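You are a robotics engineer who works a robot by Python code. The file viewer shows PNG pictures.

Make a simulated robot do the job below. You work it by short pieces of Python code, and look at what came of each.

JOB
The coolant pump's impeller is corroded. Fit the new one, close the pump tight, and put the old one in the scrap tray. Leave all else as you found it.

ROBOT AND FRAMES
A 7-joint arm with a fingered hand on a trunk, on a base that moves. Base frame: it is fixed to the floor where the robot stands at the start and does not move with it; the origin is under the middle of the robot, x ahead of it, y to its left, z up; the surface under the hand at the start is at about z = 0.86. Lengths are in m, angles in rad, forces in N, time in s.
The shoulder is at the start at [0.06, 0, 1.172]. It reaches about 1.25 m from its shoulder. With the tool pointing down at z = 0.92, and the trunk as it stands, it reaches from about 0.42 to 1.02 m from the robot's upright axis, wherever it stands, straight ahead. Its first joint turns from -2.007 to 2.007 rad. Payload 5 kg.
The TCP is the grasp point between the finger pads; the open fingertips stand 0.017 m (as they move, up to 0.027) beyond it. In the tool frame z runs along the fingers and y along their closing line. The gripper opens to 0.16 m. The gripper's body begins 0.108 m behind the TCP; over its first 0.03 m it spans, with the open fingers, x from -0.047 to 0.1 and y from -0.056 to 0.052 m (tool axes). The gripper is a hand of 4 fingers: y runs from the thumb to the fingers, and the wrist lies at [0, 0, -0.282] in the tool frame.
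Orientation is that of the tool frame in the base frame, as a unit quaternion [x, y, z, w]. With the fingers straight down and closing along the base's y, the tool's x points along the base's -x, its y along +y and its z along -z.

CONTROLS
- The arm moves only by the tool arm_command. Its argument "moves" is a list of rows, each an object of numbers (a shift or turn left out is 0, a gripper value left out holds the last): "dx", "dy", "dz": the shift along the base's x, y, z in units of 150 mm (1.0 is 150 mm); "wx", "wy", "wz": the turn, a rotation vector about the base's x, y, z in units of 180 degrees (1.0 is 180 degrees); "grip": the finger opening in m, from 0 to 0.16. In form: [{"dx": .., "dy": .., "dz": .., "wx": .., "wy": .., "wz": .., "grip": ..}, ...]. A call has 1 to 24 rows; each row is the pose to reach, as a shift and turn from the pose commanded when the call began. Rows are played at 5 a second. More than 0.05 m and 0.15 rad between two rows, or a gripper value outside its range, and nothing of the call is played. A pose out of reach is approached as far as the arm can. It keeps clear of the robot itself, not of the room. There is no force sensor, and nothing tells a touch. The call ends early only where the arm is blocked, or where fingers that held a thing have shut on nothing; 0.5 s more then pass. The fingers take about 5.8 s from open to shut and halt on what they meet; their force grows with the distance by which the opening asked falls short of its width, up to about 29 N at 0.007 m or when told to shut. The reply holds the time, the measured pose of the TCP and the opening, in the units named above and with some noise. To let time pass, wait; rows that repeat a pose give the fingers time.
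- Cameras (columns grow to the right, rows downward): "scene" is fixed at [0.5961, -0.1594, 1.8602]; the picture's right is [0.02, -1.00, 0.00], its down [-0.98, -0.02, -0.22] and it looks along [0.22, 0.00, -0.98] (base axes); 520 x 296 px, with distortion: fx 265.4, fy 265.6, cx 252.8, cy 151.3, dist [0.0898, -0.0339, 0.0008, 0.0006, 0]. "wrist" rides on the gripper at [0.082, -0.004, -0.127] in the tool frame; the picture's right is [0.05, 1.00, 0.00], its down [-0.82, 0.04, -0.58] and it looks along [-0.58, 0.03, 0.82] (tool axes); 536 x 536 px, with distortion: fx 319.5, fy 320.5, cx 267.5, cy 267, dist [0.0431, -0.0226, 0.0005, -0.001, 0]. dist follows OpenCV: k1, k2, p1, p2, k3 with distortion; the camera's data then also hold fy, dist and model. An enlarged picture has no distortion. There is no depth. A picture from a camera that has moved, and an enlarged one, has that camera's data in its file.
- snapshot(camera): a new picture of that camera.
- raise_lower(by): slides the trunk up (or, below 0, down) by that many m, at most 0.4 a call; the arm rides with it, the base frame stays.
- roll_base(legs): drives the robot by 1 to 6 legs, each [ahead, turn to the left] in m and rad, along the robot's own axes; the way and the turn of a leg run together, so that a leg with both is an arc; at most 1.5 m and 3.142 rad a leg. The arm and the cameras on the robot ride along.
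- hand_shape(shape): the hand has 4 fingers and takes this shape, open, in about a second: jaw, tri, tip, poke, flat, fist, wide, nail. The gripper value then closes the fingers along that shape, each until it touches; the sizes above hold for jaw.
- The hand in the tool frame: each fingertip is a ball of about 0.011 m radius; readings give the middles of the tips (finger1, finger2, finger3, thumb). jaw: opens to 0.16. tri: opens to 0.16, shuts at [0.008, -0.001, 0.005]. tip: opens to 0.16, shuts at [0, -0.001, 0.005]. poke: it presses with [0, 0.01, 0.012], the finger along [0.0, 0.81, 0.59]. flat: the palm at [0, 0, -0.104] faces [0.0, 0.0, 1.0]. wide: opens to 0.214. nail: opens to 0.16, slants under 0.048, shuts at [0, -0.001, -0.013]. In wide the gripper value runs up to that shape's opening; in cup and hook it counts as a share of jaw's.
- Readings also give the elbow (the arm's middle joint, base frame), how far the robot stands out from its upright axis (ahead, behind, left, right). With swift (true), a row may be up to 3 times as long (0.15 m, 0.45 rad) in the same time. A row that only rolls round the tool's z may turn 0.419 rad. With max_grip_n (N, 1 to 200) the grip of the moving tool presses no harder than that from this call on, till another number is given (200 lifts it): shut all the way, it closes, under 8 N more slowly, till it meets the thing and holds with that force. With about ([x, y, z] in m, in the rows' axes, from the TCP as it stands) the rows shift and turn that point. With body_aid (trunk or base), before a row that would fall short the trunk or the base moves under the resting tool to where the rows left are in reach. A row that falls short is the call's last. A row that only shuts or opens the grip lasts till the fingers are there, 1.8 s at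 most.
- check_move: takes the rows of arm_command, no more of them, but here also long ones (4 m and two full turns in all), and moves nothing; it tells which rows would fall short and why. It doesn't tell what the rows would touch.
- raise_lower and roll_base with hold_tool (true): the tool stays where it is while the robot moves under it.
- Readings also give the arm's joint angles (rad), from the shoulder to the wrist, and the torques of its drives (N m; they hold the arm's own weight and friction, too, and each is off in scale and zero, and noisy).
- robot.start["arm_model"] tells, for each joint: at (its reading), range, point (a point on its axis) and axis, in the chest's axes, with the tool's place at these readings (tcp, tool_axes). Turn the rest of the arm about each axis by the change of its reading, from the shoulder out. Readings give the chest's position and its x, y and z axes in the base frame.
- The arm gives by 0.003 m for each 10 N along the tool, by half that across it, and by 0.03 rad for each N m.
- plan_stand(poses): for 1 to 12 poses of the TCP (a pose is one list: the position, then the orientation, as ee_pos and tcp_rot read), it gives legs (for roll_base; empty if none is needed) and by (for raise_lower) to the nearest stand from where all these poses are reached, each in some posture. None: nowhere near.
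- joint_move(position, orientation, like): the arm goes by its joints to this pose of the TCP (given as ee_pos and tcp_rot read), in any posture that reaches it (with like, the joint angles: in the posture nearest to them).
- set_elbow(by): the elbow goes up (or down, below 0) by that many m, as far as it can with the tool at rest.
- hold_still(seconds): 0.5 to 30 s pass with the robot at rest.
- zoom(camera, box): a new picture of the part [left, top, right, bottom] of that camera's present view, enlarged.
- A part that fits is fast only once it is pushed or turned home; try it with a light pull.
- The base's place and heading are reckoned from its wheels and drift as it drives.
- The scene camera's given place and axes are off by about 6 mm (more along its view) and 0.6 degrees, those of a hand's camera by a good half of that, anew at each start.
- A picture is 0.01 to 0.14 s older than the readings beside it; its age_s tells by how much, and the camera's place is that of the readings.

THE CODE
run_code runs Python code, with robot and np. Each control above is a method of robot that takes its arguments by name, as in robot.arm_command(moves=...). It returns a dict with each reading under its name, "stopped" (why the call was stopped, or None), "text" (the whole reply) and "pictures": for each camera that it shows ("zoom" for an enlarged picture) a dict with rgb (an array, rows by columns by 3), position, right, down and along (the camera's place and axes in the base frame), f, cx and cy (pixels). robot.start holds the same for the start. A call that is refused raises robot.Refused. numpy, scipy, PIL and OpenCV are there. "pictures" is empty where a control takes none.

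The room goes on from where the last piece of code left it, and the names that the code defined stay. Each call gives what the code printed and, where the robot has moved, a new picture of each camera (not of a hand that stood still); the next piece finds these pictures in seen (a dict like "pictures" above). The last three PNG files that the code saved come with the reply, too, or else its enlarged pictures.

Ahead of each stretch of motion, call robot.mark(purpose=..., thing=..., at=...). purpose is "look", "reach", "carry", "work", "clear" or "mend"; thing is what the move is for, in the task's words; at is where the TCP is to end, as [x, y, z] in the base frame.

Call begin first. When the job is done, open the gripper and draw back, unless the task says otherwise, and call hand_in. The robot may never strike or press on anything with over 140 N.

Request:
begin()

```text
The code runs in /workdir/runs/start0.
time: 0.0
ee_pos: [0.5569, -0.3129, 1.11]
tcp_rot: [0.0, 1.0, 0.0, 0.0]
opening: 0.1602
shape: jaw
fingertips: [[0.0298, 0.0901, 0.0067], [0.0001, 0.0894, 0.0069], [-0.0298, 0.0902, 0.0073], [-0.0005, -0.0915, 0.0046]]
joint angles: [0.948, 0.337, 0.468, 1.906, -0.185, 0.941, -1.963]
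joint torques: [-0.35, -40.61, 2.98, -13.44, 0.06, 0.23, -0.21]
elbow: [0.1914, -0.1494, 1.6281]
trunk travel left (down, up): [-0.527, 0.463]
robot x, y, heading: [0.0004, 0.0019, -0.002]
stands out: [0.622, 0.31, 0.35, 0.419]
chest position: [-0.0012, 0.0004, 1.1701]
chest axes: [[1.0, 0.0, -0.0001], [0.0, 1.0, 0.0001], [0.0001, -0.0001, 1.0]]
at 0 s; pictures: scene, wrist
```

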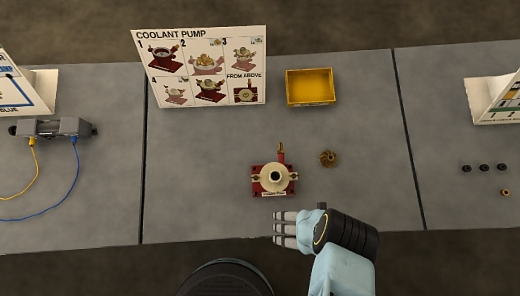

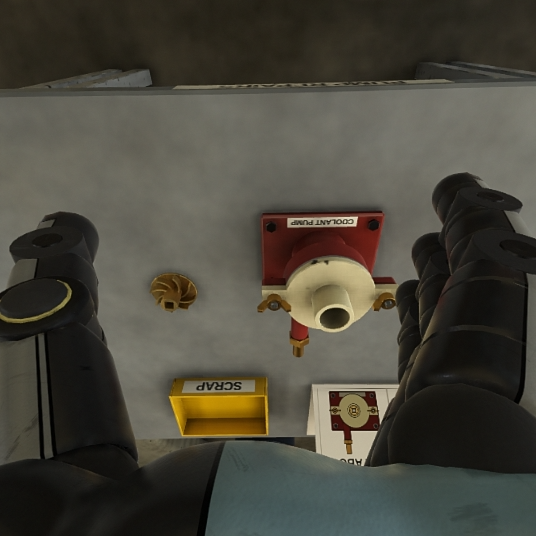

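```python
from PIL import Image
import cv2
def save(p,name):
    Image.fromarray(p['rgb']).save(name)
r=robot.zoom(camera='scene',box=[125,20,275,115]); save(r['pictures']['zoom'],'a.png')
print({k:v for k,v in r['pictures']['zoom'].items() if k!='rgb'}, r['pictures']['zoom']['rgb'].shape)
r=robot.zoom(camera='scene',box=[240,135,350,205]); save(r['pictures']['zoom'],'b.png')
r=robot.zoom(camera='wrist',box=[240,195,410,365]); save(r['pictures']['zoom'],'c.png')
print(robot.start.keys()); print(robot.start['arm_model'])
```

```text
{'position': array([ 0.5961, -0.1594,  1.8602]), 'right': array([ 0.0173, -0.9999,  0.    ]), 'down': array([-0.9753, -0.0169, -0.2202]), 'along': array([ 0.2201,  0.0038, -0.9755]), 'f': 842.1, 'cx': 423.8, 'cy': 408.4, 'age_s': 0.076} (295, 520, 3)
dict_keys(['stopped', 'text', 'time', 'ee_pos', 'tcp_rot', 'opening', 'shape', 'fingertips', 'joint angles', 'joint torques', 'elbow', 'trunk travel left (down, up)', 'robot x, y, heading', 'stands out', 'chest position', 'chest axes', 'pictures', 'arm_model'])
{'at': [0.94841, 0.33632, 0.46845, 1.9066, -0.18483, 0.94056, -1.96384], 'range': [[-1.95477, 1.95477], [-0.31416, 2.70526], [-2.56563, 2.56563], [0.03491, 2.56563], [-2.86234, 2.86234], [-2.00713, 2.00713], [-3.00197, 3.00197]], 'point': [[0.0599, 0.0001, -0.0999], [0.0599, 0.0001, 0.0001], [0.0887, -0.0401, 0.1414], [0.193, -0.152, 0.4586], [0.3232, -0.2145, 0.406], [0.5571, -0.3114, 0.2214], [0.5571, -0.3114, 0.1514]], 'axis': [[0.0001, -0.0001, -1.0], [0.8124, 0.583, 0.0], [0.1924, -0.2681, 0.944], [0.4765, 0.8665, 0.149], [0.7465, -0.3092, -0.5891], [0.383, 0.9237, 0.0005], [0.0004, 0.0004, -1.0]], 'slides': [False, False, False, False, False, False, False], 'tcp': [0.5572, -0.3113, -0.0603], 'tool_axes': [[-1.0, 0.0, -0.0004], [0.0,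 1.0, 0.0004], [0.0004, 0.0004, -1.0]]}
at 0 s; pictures: a.png, b.png, c.png
```

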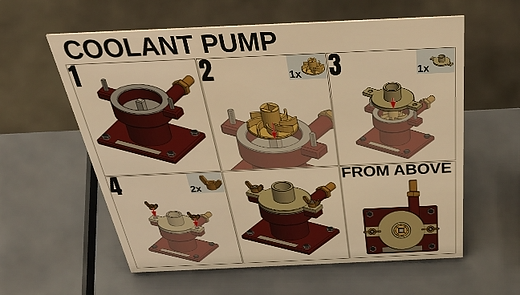

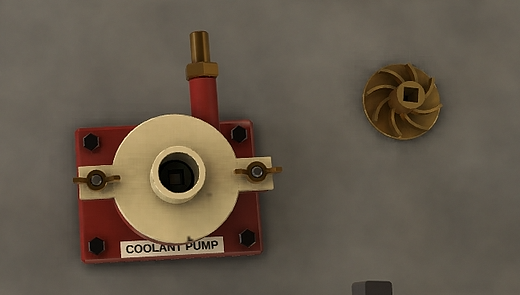

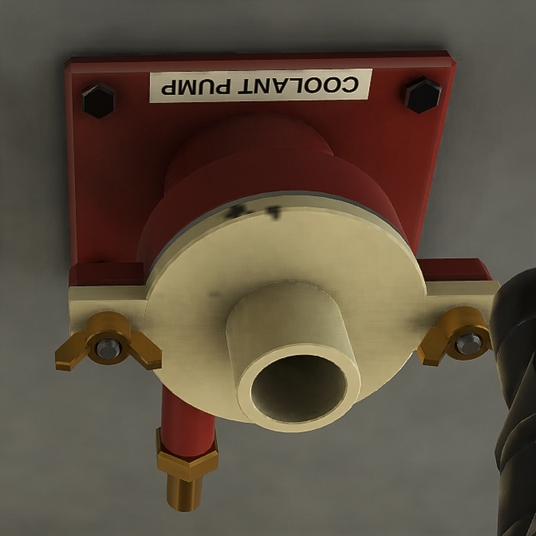

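```python
def zz(cam,box,name,scale=2):
    r=robot.zoom(camera=cam,box=box); p=r['pictures']['zoom']
    im=Image.fromarray(p['rgb']); 
    if scale!=1: im=im.resize((int(im.width*scale),int(im.height*scale)),Image.LANCZOS)
    im.save(name); return p
zz('scene',[143,35,228,80],'a.png');zz('scene',[185,33,270,80],'b.png');zz('scene',[150,70,270,112],'c.png');
```

```text
at 0 s; pictures: a.png, b.png, c.png
```

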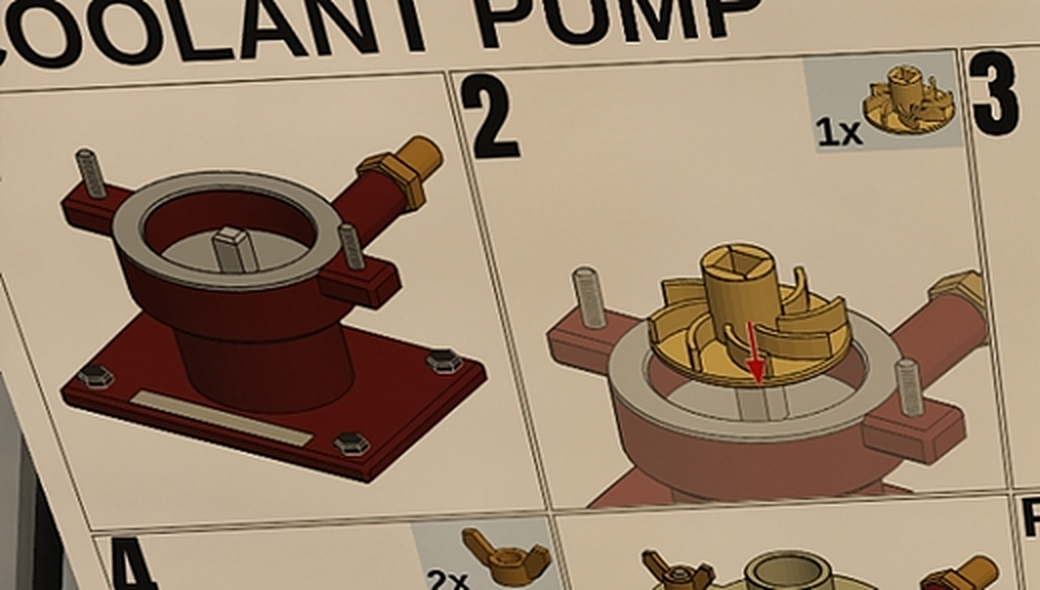

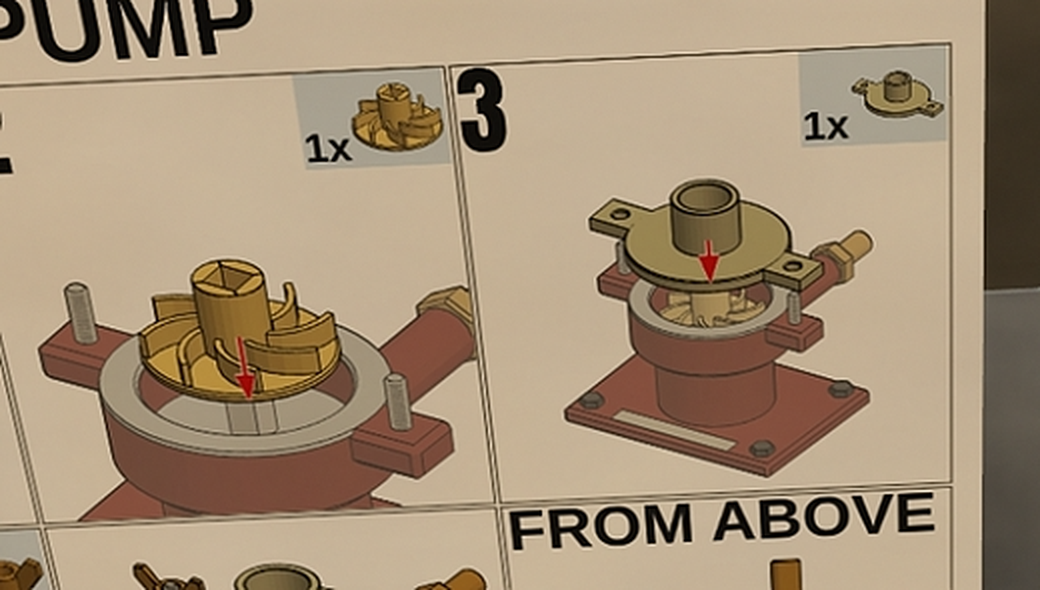

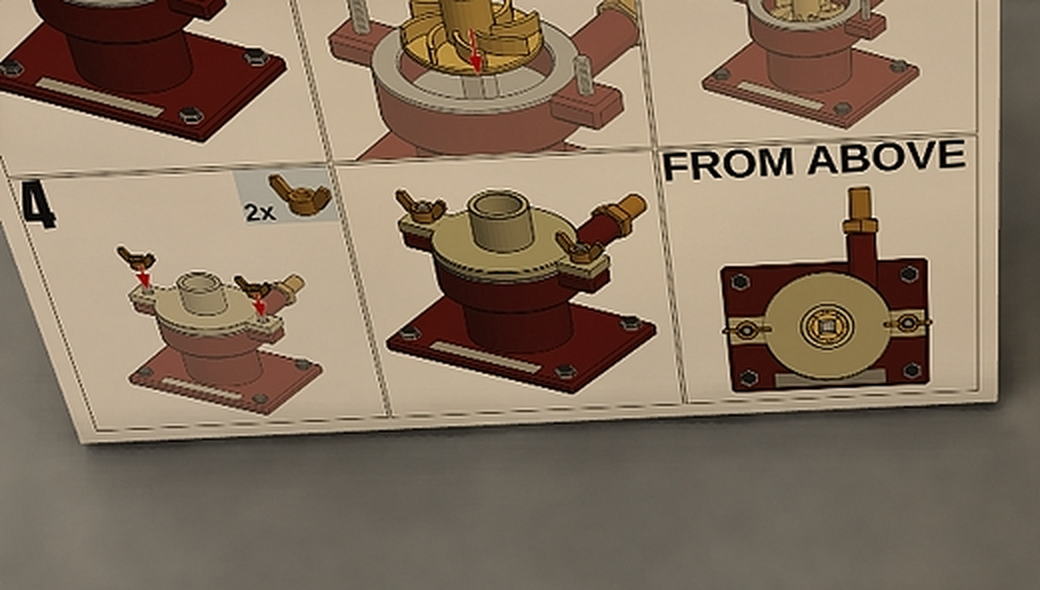

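```python
S1=zz('scene',[232,150,318,199],'a.png');W1=zz('wrist',[245,265,335,355],'b.png');W2=zz('wrist',[320,265,410,355],'c.png');
for p in (S1,W1,W2): print({k:v for k,v in p.items() if k!='rgb'})
```

```text
{'position': array([ 0.5961, -0.1594,  1.8602]), 'right': array([ 0.0173, -0.9999,  0.    ]), 'down': array([-0.9753, -0.0169, -0.2202]), 'along': array([ 0.2201,  0.0038, -0.9755]), 'f': 1606.6, 'cx': 126.6, 'cy': 7.7, 'age_s': 0.076}
{'position': array([ 0.476 , -0.3168,  1.2388]), 'right': array([-0.0519,  0.9987, -0.0013]), 'down': array([0.8146, 0.0431, 0.5785]), 'along': array([ 0.5777,  0.0289, -0.8158]), 'f': 1905.8, 'cx': 133.9, 'cy': 13.1, 'age_s': 0.035}
{'position': array([ 0.476 , -0.3168,  1.2388]), 'right': array([-0.0519,  0.9987, -0.0013]), 'down': array([0.8146, 0.0431, 0.5785]), 'along': array([ 0.5777,  0.0289, -0.8158]), 'f': 1917.6, 'cx': -313.9, 'cy': 11.8, 'age_s': 0.035}
at 0 s; pictures: a.png, b.png, c.png
```

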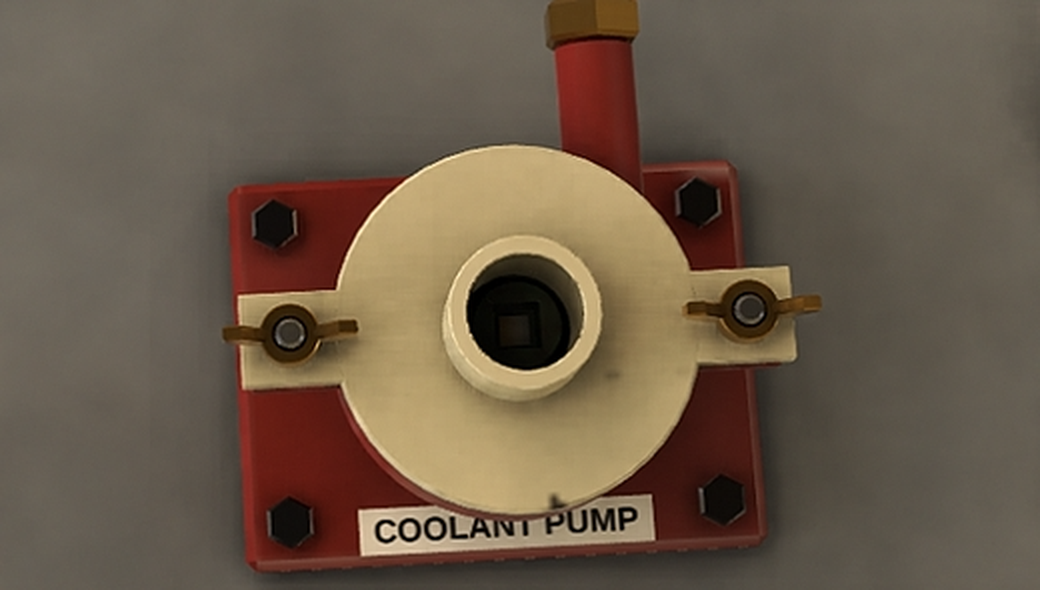

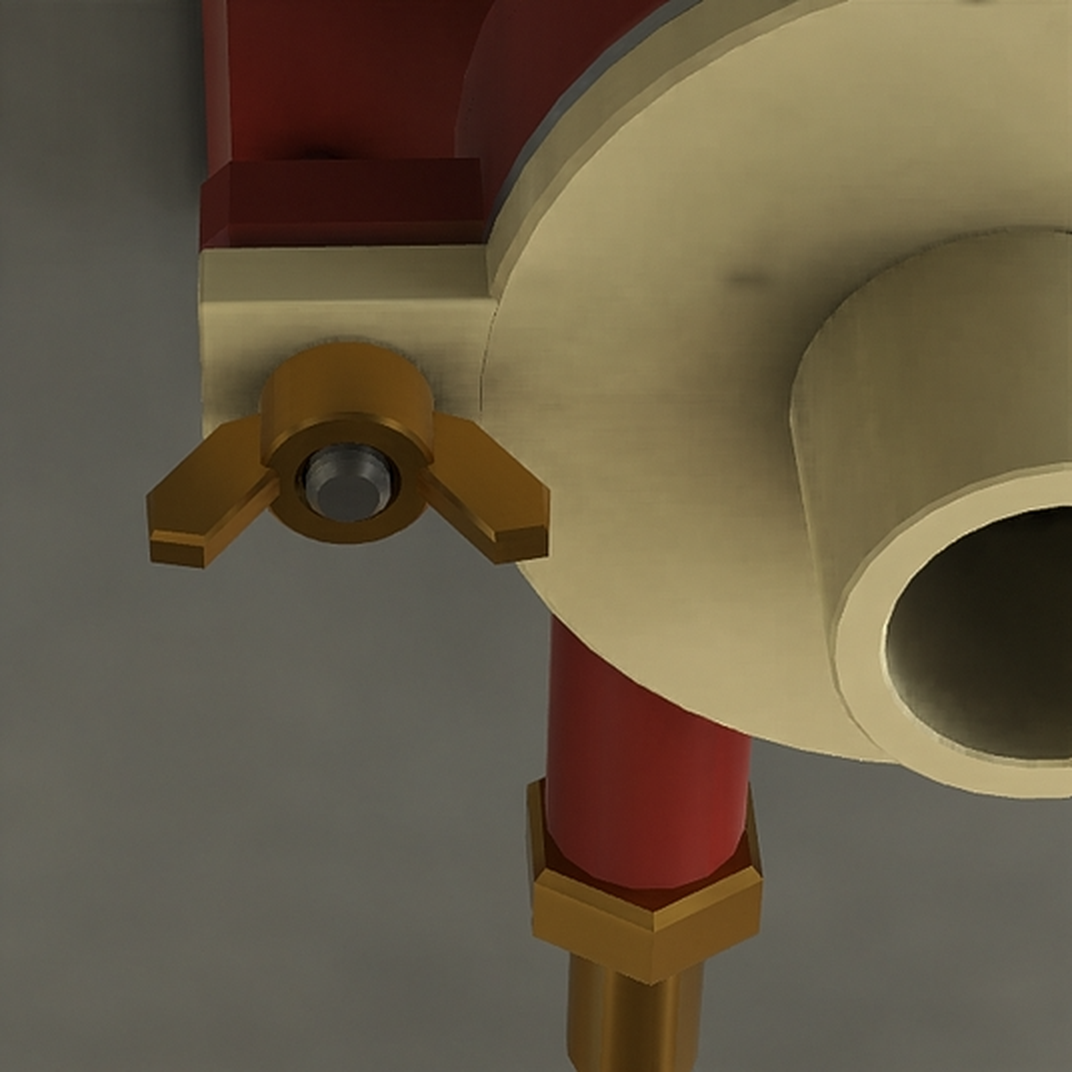

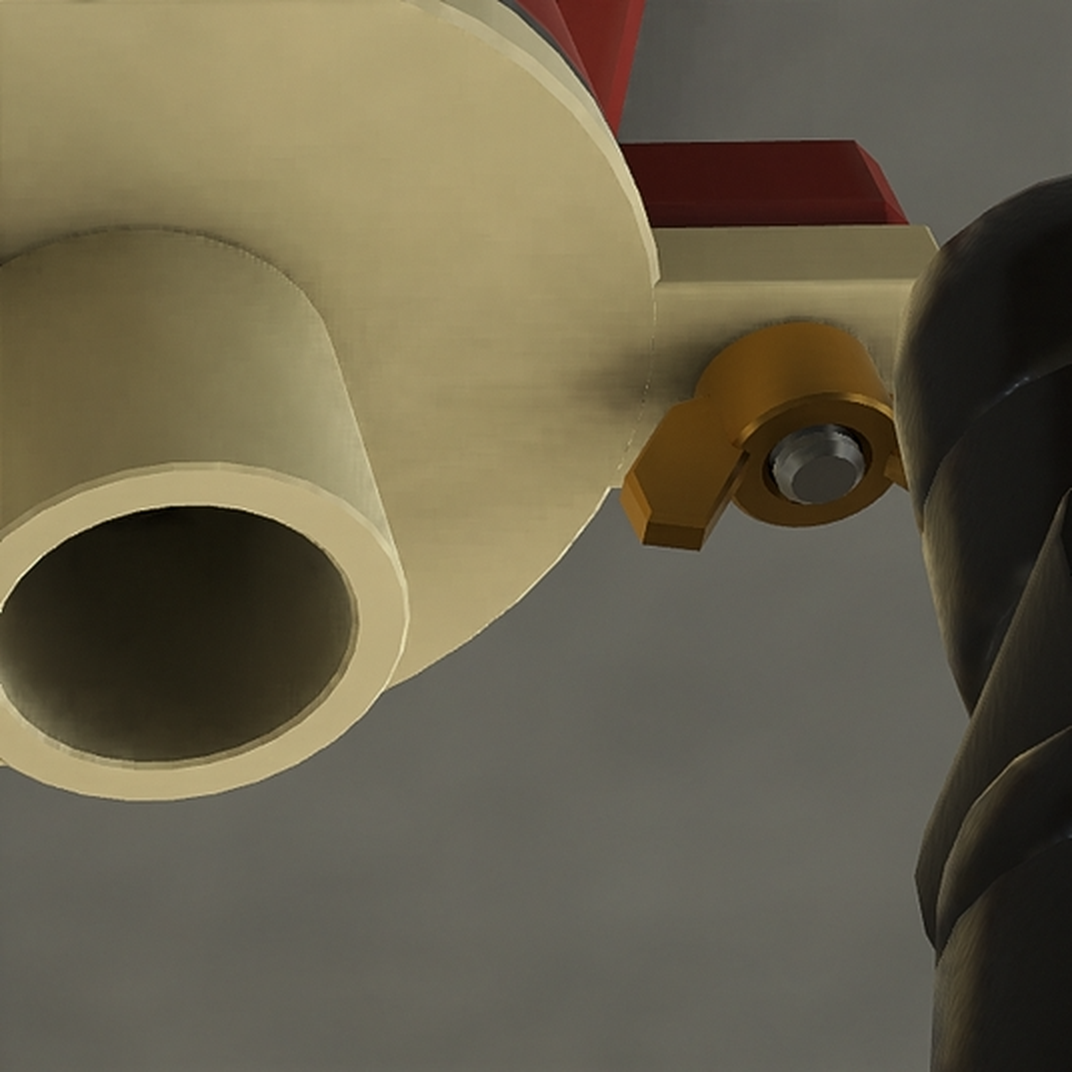

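```python
def ray(p,u,v,s=2):
    # u,v in saved picture scaled by s
    u=(u+0.5)/s-0.5; v=(v+0.5)/s-0.5
    d=np.array(p['along'])+np.array(p['right'])*(u-p['cx'])/p['f']+np.array(p['down'])*(v-p['cy'])/p['f']
    return np.array(p['position']),d/np.linalg.norm(d)
def tri(*rays):
    A=np.zeros((3,3));b=np.zeros(3)
    for o,d in rays:
        M=np.eye(3)-np.outer(d,d);A+=M;b+=M@o
    x=np.linalg.solve(A,b)
    return x,[float(np.linalg.norm(np.cross(x-o,d))) for o,d in rays]
def onz(r,z):
    o,d=r; return o+d*(z-o[2])/d[2]
def proj(p,X,s=2):
    d=np.array(X)-np.array(p['position'])
    z=d@np.array(p['along'])
    return np.array([(p['cx']+p['f']*(d@np.array(p['right']))/z+0.5)*s-0.5,(p['cy']+p['f']*(d@np.array(p['down']))/z+0.5)*s-0.5])
np.set_printoptions(precision=4,suppress=True,linewidth=150)
print('studR',tri(ray(S1,749,308),ray(W1,347,495)))
print('studL',tri(ray(S1,290,333),ray(W2,822,478)))
print('spout',tri(ray(S1,526,312),ray(W2,175,632)))
print('ear R near corner',tri(ray(S1,797,360),ray(W1,201,301)))
print('wing R outer top',tri(ray(S1,808,303),ray(W1,203,552)))
print('wing R inner top',tri(ray(S1,699,309),ray(W1,497,548)))
print('wing L inner top',tri(ray(S1,344,326),ray(W2,700,537)))
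S2=zz('scene',[290,135,376,184],'a.png');W3=zz('wrist',[130,245,220,335],'b.png');S3=zz('scene',[270,60,356,115],'c.png');
```

```text
studR (array([ 0.7159, -0.296 ,  0.9741]), [0.0014394463685492016, 0.0014394463685491812])
studL (array([ 0.7076, -0.169 ,  0.9727]), [0.0018531674293938564, 0.0018531674293939514])
spout (array([ 0.7115, -0.2325,  0.9929]), [0.0014314602209605208, 0.0014314602209604995])
ear R near corner (array([ 0.7029, -0.3106,  0.9625]), [0.0011192264182128978, 0.0011192264182130795])
wing R outer top (array([ 0.7161, -0.3101,  0.9827]), [0.0005983260106882244, 0.0005983260106882231])
wing R inner top (array([ 0.7147, -0.2818,  0.9814]), [0.002127661180780009, 0.002127661180780015])
wing L inner top (array([ 0.7083, -0.1833,  0.9812]), [0.0012228520525137936, 0.0012228520525137364])
at 0 s; pictures: a.png, b.png, c.png
```

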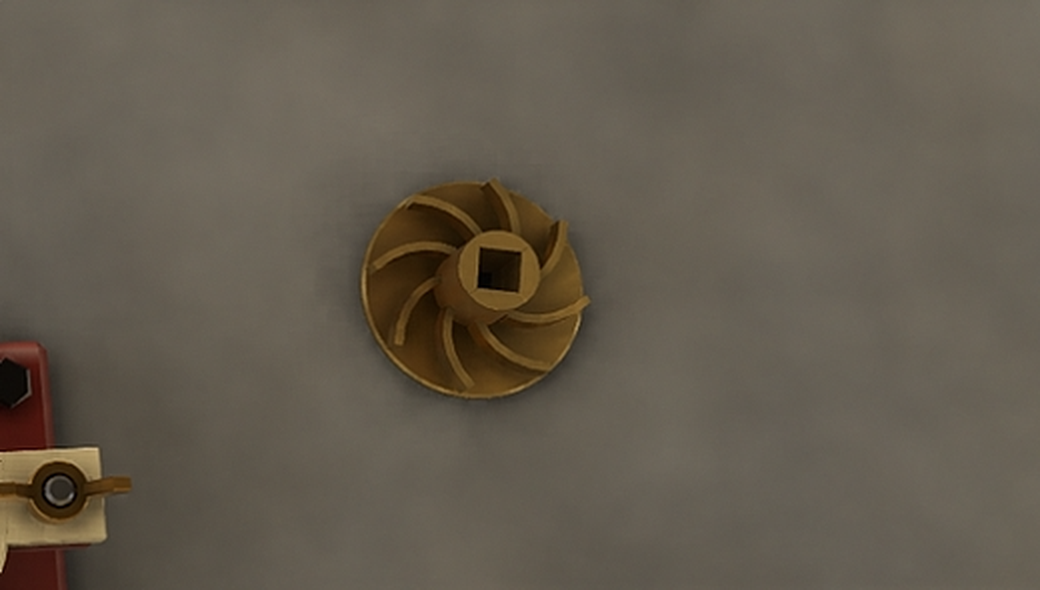

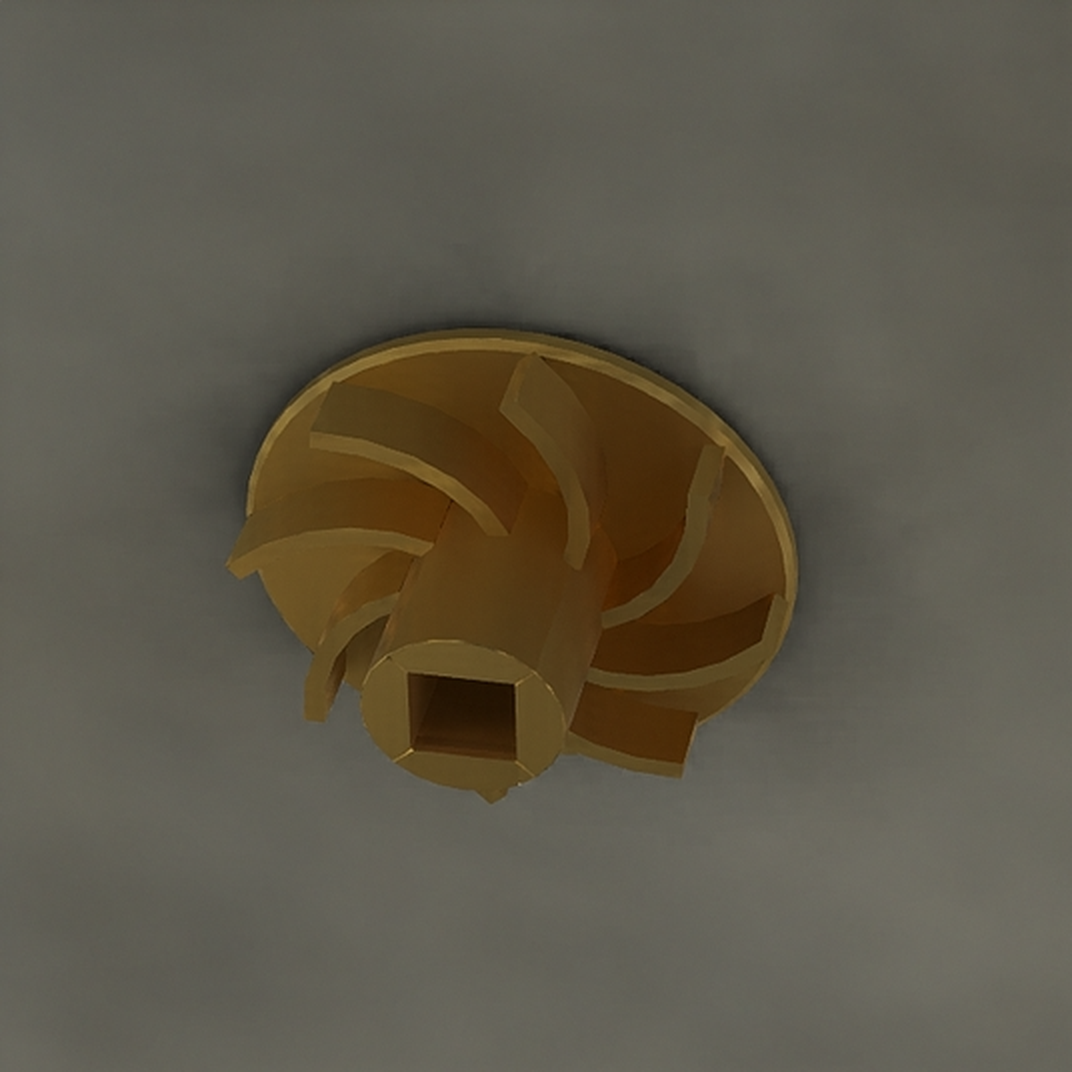

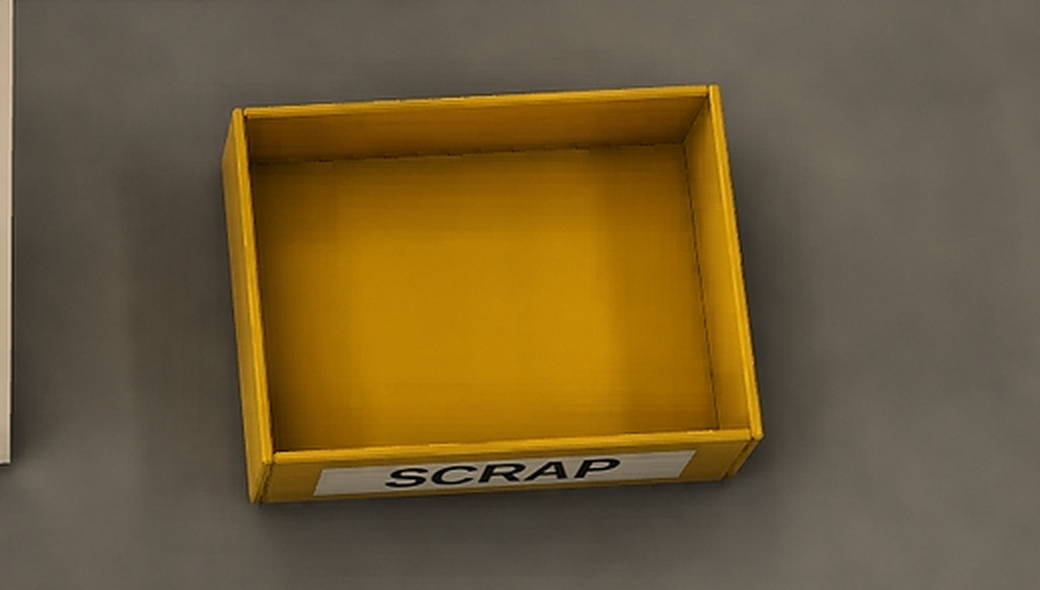

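```python
h,_=tri(ray(S2,499,270),ray(W3,463,716));print('hub top',h,_)
for (a,b) in [((480,247),(516,760)),((522,251),(411,750)),((519,293),(407,672)),((477,288),(515,683))]:
    print(tri(ray(S2,*a),ray(W3,*b))[0], onz(ray(S2,*a),h[2]), onz(ray(W3,*b),h[2]))
print('disc',tri(ray(S2,473,289),ray(W3,522,545)))
for q in [(233,110),(718,86),(764,436),(264,462)]: print(onz(ray(S3,*q),0.91))
for i in range(4):
    r=robot.snapshot(camera='wrist'); print({k:v for k,v in r.items() if k not in('pictures','text')}, r['pictures']['wrist']['position'])
print({k:v for k,v in r['pictures']['wrist'].items() if k!='rgb'})
rows=[dict(dx=0.159/0.15*k/3,dy=0.017/0.15*k/3,dz=-0.13/0.15*k/3,wz=-266/180*k/3) for k in (1,2,3)]
print(robot.check_move(moves=rows)['text'])
```

```text
hub top [ 0.7965 -0.4433  0.8918] [0.00011935776009533664, 0.00011935776009539422]
[ 0.8037 -0.4379  0.8916] [ 0.8037 -0.438   0.8918] [ 0.8034 -0.4376  0.8918]
[ 0.8027 -0.4506  0.8916] [ 0.8026 -0.4508  0.8918] [ 0.8025 -0.4503  0.8918]
[ 0.7894 -0.449   0.8923] [ 0.7894 -0.4493  0.8918] [ 0.7897 -0.4491  0.8918]
[ 0.7908 -0.4364  0.8919] [ 0.7908 -0.4365  0.8918] [ 0.7908 -0.4363  0.8918]
disc (array([ 0.7971, -0.4443,  0.8588]), [0.0002951824154990168, 0.00029518241549898776])
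[ 1.1365 -0.2794  0.91  ]
[ 1.1492 -0.4564  0.91  ]
[ 1.0127 -0.4662  0.91  ]
[ 0.9998 -0.289   0.91  ]
{'stopped': None, 'taken': ''} [ 0.476  -0.3168  1.2388]
{'stopped': None, 'taken': ''} [ 0.476  -0.3168  1.2388]
{'stopped': None, 'taken': ''} [ 0.476  -0.3168  1.2388]
{'stopped': None, 'taken': ''} [ 0.476  -0.3168  1.2388]
{'position': array([ 0.476 , -0.3168,  1.2388]), 'right': array([-0.0519,  0.9987, -0.0013]), 'down': array([0.8146, 0.0431, 0.5785]), 'along': array([ 0.5777,  0.0289, -0.8158]), 'f': 319.5, 'cx': 267.5, 'cy': 267.0, 'fy': 320.5, 'dist': array([ 0.0431, -0.0226,  0.0005, -0.001 ,  0.    ]), 'model': 'radial', 'age_s': 0.035}
every row is in reach
fingertips at the last pose, as now bent (base frame): [[0.629, -0.331, 0.974], [0.627, -0.301, 0.974], [0.624, -0.271, 0.974], [0.808, -0.288, 0.977]]
at 0 s; pictures: scene, wrist
```

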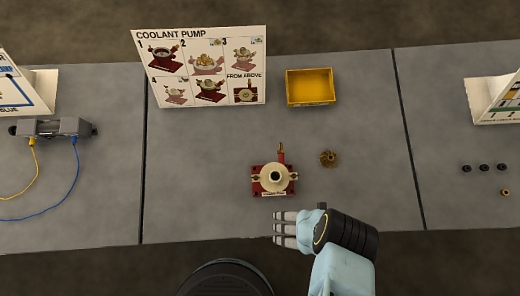

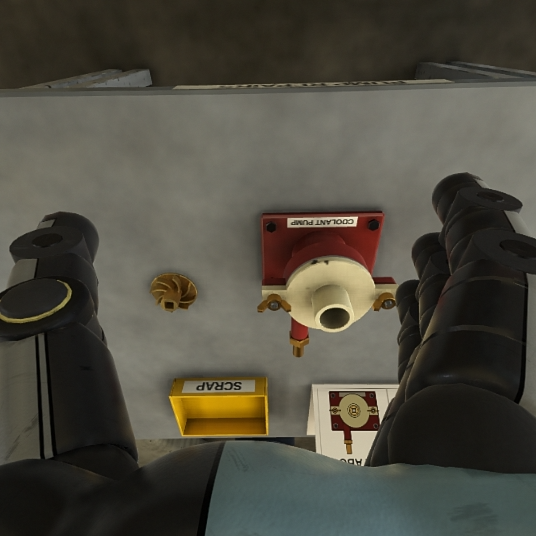

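```python
from scipy.spatial.transform import Rotation as Rot, Slerp
R0=Rot.from_quat([0,1,0,0])
def RY(deg): return Rot.from_euler('z',deg,degrees=True)*R0
class C: pass
C.p=np.array([0.557,-0.312,1.11]); C.yaw=0.0; C.g=0.16
LOG=[]
def show(r):
    Rm=Rot.from_quat(r['tcp_rot']); e=(Rm*RY(C.yaw).inv()).as_rotvec()
    print('t',r['time'],'stop',r['stopped'],'cmd',C.p,round(C.yaw,1),'dpos mm',np.round((np.array(r['ee_pos'])-C.p)*1000,1),'drot deg',np.round(np.degrees(e),2),'open',r['opening'])
    print('  tips',r['fingertips'],'\n  q',r['joint angles'],'tau',r['joint torques'])
def play(poses,**kw):
    # poses: list of (p,yaw,grip), absolute
    rows=[dict(dx=float((p[0]-C.p[0])/.15),dy=float((p[1]-C.p[1])/.15),dz=float((p[2]-C.p[2])/.15),wz=float((y-C.yaw)/180),grip=float(g)) for p,y,g in poses]
    r=robot.arm_command(moves=rows,**kw)
    C.p=np.array(poses[-1][0],float);C.yaw=float(poses[-1][1]);C.g=float(poses[-1][2])
    C.r=r;LOG.append((C.p.copy(),C.yaw,C.g,r)); show(r)
    if r['stopped']: print(r['text'])
    return r
def seg(a,b,step=0.03,astep=8.3,n=None,gfirst=False):
    pa,ya,ga=a;pb,yb,gb=b;pa=np.array(pa,float);pb=np.array(pb,float)
    if n is None: n=int(max(1,np.ceil(np.linalg.norm(pb-pa)/step-1e-9),np.ceil(abs(yb-ya)/astep-1e-9)))
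    return [(pa+(pb-pa)*k/n,ya+(yb-ya)*k/n,gb if gfirst else ga+(gb-ga)*k/n) for k in range(1,n+1)]
def now(): return (C.p.copy(),C.yaw,C.g)
def go(p=None,yaw=None,g=None,step=0.03,astep=8.3,n=None,**kw):
    b=(C.p if p is None else p,C.yaw if yaw is None else yaw,C.g if g is None else g)
    return play(seg(now(),b,step,astep,n,gfirst=True),**kw)
robot.mark(purpose='reach',thing='right wing nut of the pump cover',at=[0.716,-0.296,0.98])
r=robot.hand_shape(shape='tip'); print(r['text'])
r=go([0.70,-0.298,1.08],-90,0.05)
A1=r
```

```text
time: 0.9
ee_pos: [0.5568, -0.3129, 1.11]
tcp_rot: [0.0, 1.0, 0.0, 0.0]
opening: 0.1602
shape: tip
fingertips: [[0.0293, 0.1237, -0.0132], [0.0001, 0.0894, 0.0069], [-0.0301, 0.124, -0.0146], [-0.0004, -0.0927, 0.0038]]
joint angles: [0.948, 0.337, 0.468, 1.906, -0.185, 0.941, -1.963]
joint torques: [-0.3, -39.6, 2.78, -13.12, 0.11, 0.16, -0.15]
elbow: [0.1914, -0.1494, 1.6281]
trunk travel left (down, up): [-0.527, 0.463]
robot x, y, heading: [0.0004, 0.0019, -0.002]
stands out: [0.622, 0.31, 0.35, 0.42]
chest position: [-0.0012, 0.0004, 1.1701]
chest axes: [[1.0, 0.0, -0.0001], [0.0, 1.0, 0.0001], [0.0001, -0.0001, 1.0]]
t 3.6 stop None cmd [ 0.7   -0.298  1.08 ] -90.0 dpos mm [1.7 1.8 1.6] drot deg [ 0.16 -0.16 -0.  ] open 0.0497
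  tips [[0.0301, 0.1221, -0.0115], [0.0001, 0.0334, 0.0073], [-0.0306, 0.1221, -0.0119], [0.0002, -0.0395, 0.0053]] 
  q [0.52, 0.548, 0.119, 1.597, -0.07, 1.0, -0.379] tau [0.22, -54.46, 2.2, -13.76, 0.06, -0.13, -0.13]
at 4 s; pictures: scene, wrist
```

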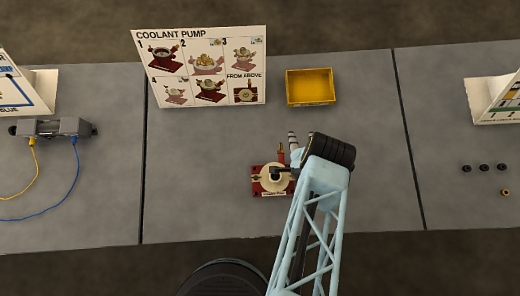

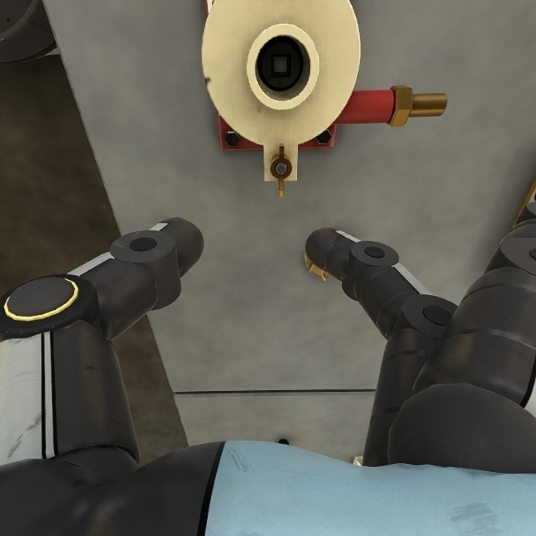

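```python
def camtool(p,P,yaw):
    Rm=RY(yaw).as_matrix()
    return Rm.T@(np.array(p['position'])-P), Rm.T@np.array(p['right']),Rm.T@np.array(p['along'])
print(A1['text'])
print(camtool(W1,np.array([0.557,-0.312,1.11]),0))
print(camtool(seen['wrist'],C.p,C.yaw))
print(camtool(A1['pictures']['wrist'],C.p,C.yaw) if A1['pictures'] else None)
W4=zz('wrist',[235,122,325,212],'a.png');W5=zz('wrist',[190,0,370,180],'b.png');W6=zz('wrist',[160,160,350,350],'c.png')
```

```text
time: 3.6
ee_pos: [0.7017, -0.2962, 1.0816]
tcp_rot: [0.707, 0.707, 0.002, 0.0]
opening: 0.0497
shape: tip
fingertips: [[0.0301, 0.1221, -0.0115], [0.0001, 0.0334, 0.0073], [-0.0306, 0.1221, -0.0119], [0.0002, -0.0395, 0.0053]]
joint angles: [0.52, 0.548, 0.119, 1.597, -0.07, 1.0, -0.379]
joint torques: [0.22, -54.46, 2.2, -13.76, 0.06, -0.13, -0.13]
elbow: [0.3212, -0.1417, 1.5754]
joints allow a turn about the tool's z of: [4.189, -3.316]
trunk travel left (down, up): [-0.527, 0.463]
robot x, y, heading: [0.0004, 0.0019, -0.002]
stands out: [0.838, 0.31, 0.35, 0.357]
chest position: [-0.0015, 0.0004, 1.1701]
chest axes: [[1.0, 0.0, 0.0002], [0.0, 1.0, 0.0001], [-0.0002, -0.0001, 1.0]]
(array([ 0.081 , -0.0048, -0.1288]), array([0.0519, 0.9987, 0.0013]), array([-0.5777,  0.0289,  0.8158]))
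(array([ 0.0824, -0.0021, -0.1294]), array([ 0.0511,  0.9987, -0.0038]), array([-0.5753,  0.0325,  0.8173]))
None
at 4 s; pictures: a.png, b.png, c.png
```

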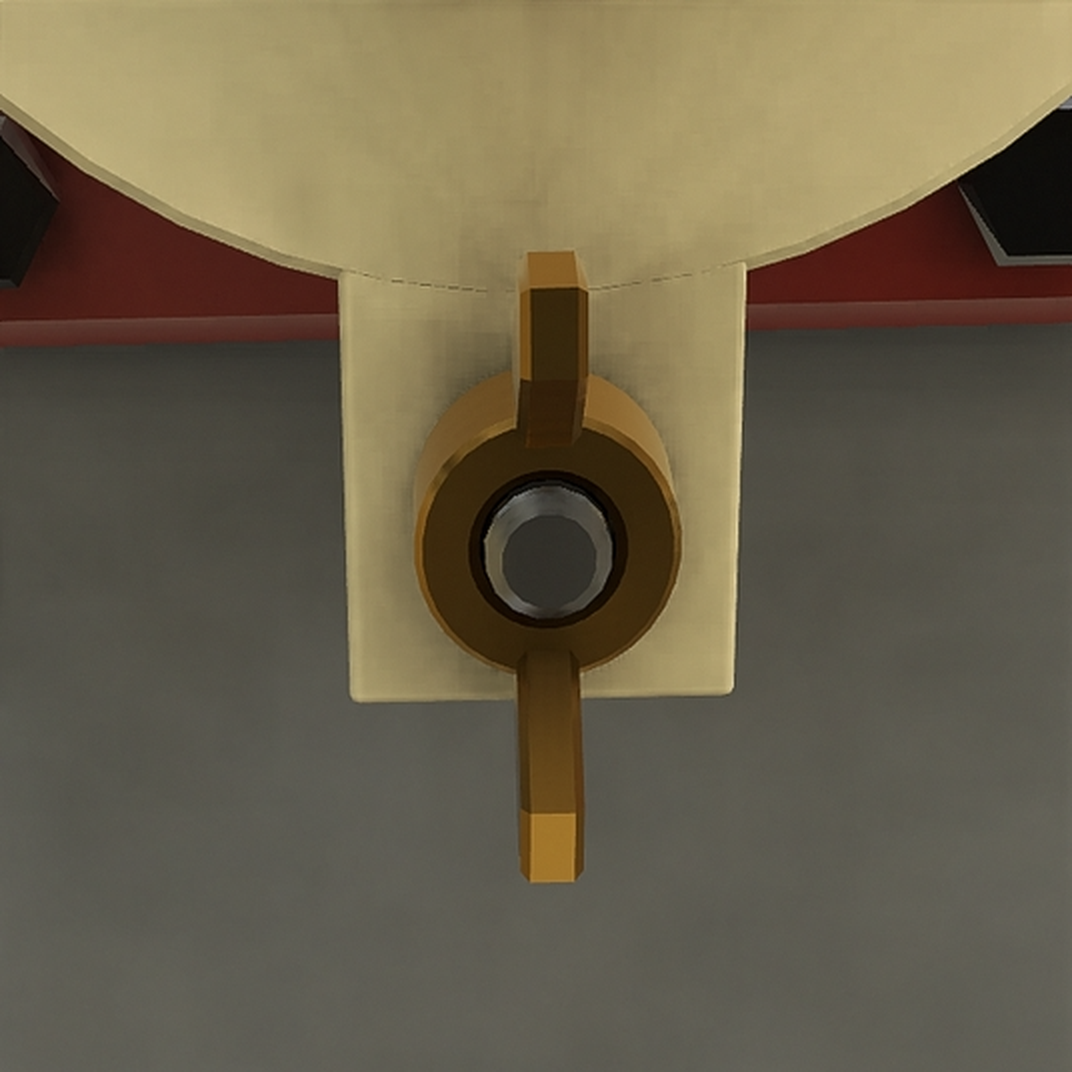

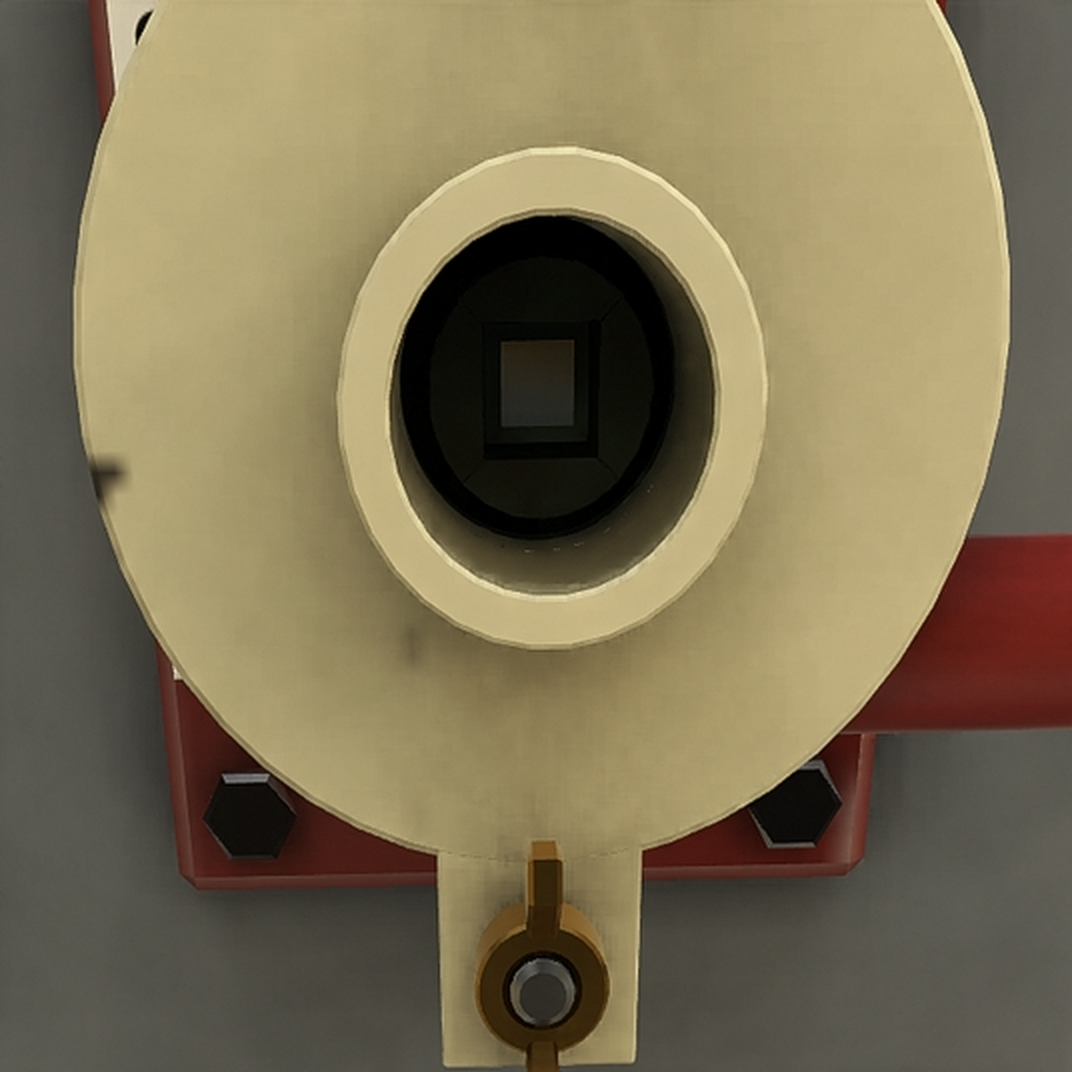

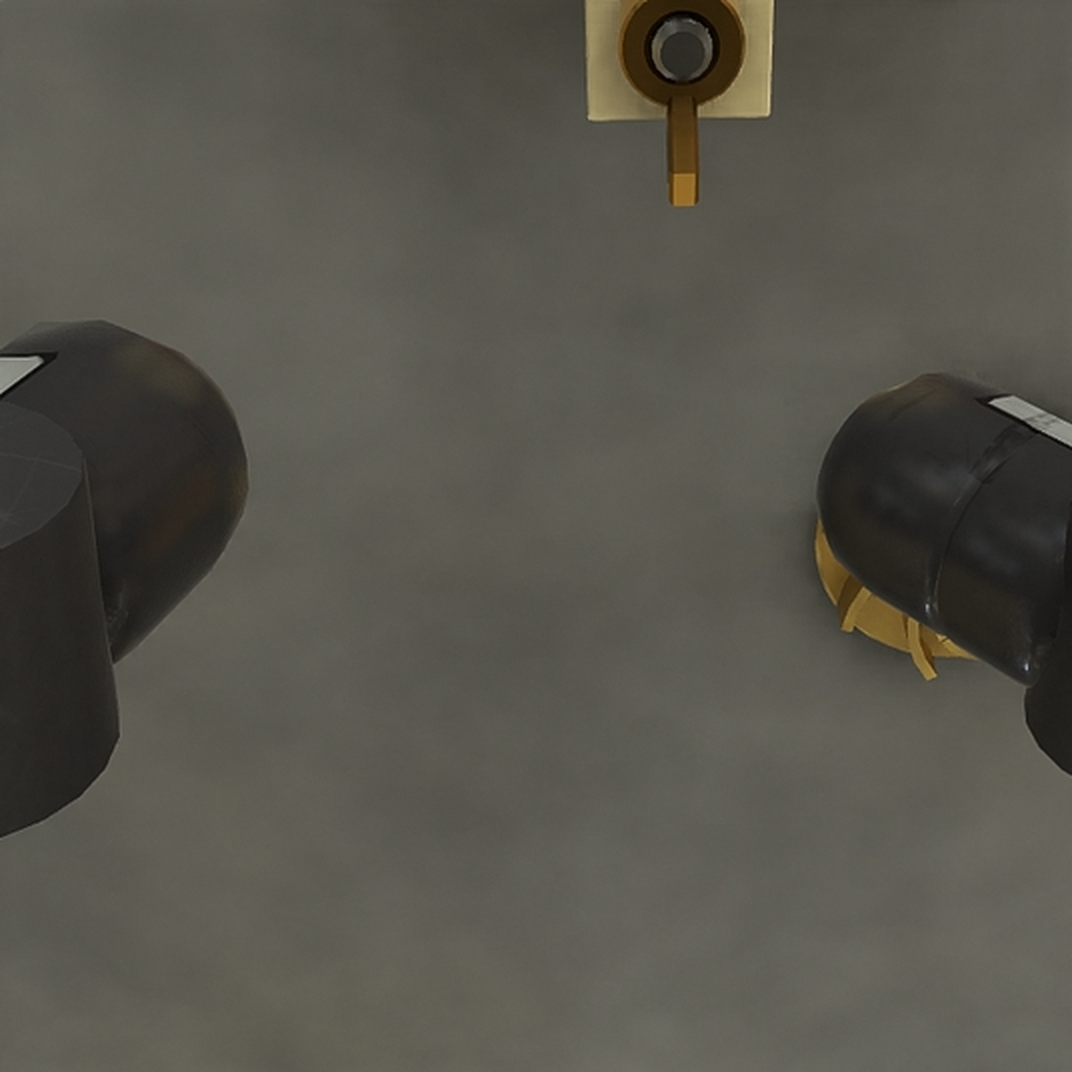

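```python
print(tri(ray(W1,347,495),ray(W4,549,561)), tri(ray(W2,175,632),ray(W5,552,405)))
def around(X,name,half=45,scale=2):
    p=robot.snapshot(camera='wrist')['pictures']['wrist']
    u,v=proj(p,X,1)
    u=int(round(np.clip(u,half,536-half)));v=int(round(np.clip(v,half,536-half)))
    q=zz('wrist',[u-half,v-half,u+half,v+half],name,scale)
    q['cmd']=(C.p.copy(),C.yaw); q['r']=C.r; q['full']=p
    return q
r=go([0.716,-0.296,1.05],-178,0.04);A2=r
W7=around([0.716,-0.296,0.974],'a.png')
W7b=around([0.712,-0.25,0.974],'x7b.png',half=120)
W7c=around([0.7076,-0.169,0.974],'x7c.png')
r=go([0.716,-0.296,1.02],-266.3,0.04);A3=r
W8=around([0.716,-0.296,0.974],'b.png')
W8b=around([0.7076,-0.169,0.974],'c.png')
Image.open('a.png').save('a.png')
```

```text
(array([ 0.7139, -0.2951,  0.9749]), [0.0027300539922058505, 0.0027300539922057053]) (array([ 0.7093, -0.2317,  0.9945]), [0.0029803151687344586, 0.002980315168734376])
t 6.3 stop None cmd [ 0.716 -0.296  1.05 ] -178.0 dpos mm [1.  1.1 0.5] drot deg [-0.11 -0.12 -0.05] open 0.0399
  tips [[0.0301, 0.1248, -0.0157], [0.0004, 0.0298, 0.0056], [-0.0299, 0.1251, -0.0147], [0.0006, -0.0319, 0.0037]] 
  q [0.265, 0.607, -0.225, 1.58, 0.152, 0.97, 1.0] tau [0.3, -55.23, -3.75, -12.85, 0.04, -0.16, -0.19]
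t 9.0 stop None cmd [ 0.716 -0.296  1.02 ] -266.3 dpos mm [1.  1.6 1.5] drot deg [0.24 0.09 0.11] open 0.0399
  tips [[0.0301, 0.1248, -0.0157], [0.0004, 0.0298, 0.0056], [-0.0299, 0.1251, -0.0147], [0.0006, -0.0319, 0.0037]] 
  q [0.03, 0.702, -0.579, 1.597, 0.443, 0.981, 2.325] tau [0.48, -55.96, -8.71, -12.18, -0.07, -0.02, -0.25]
at 9 s; pictures: scene, wrist, b.png, c.png, a.png
```

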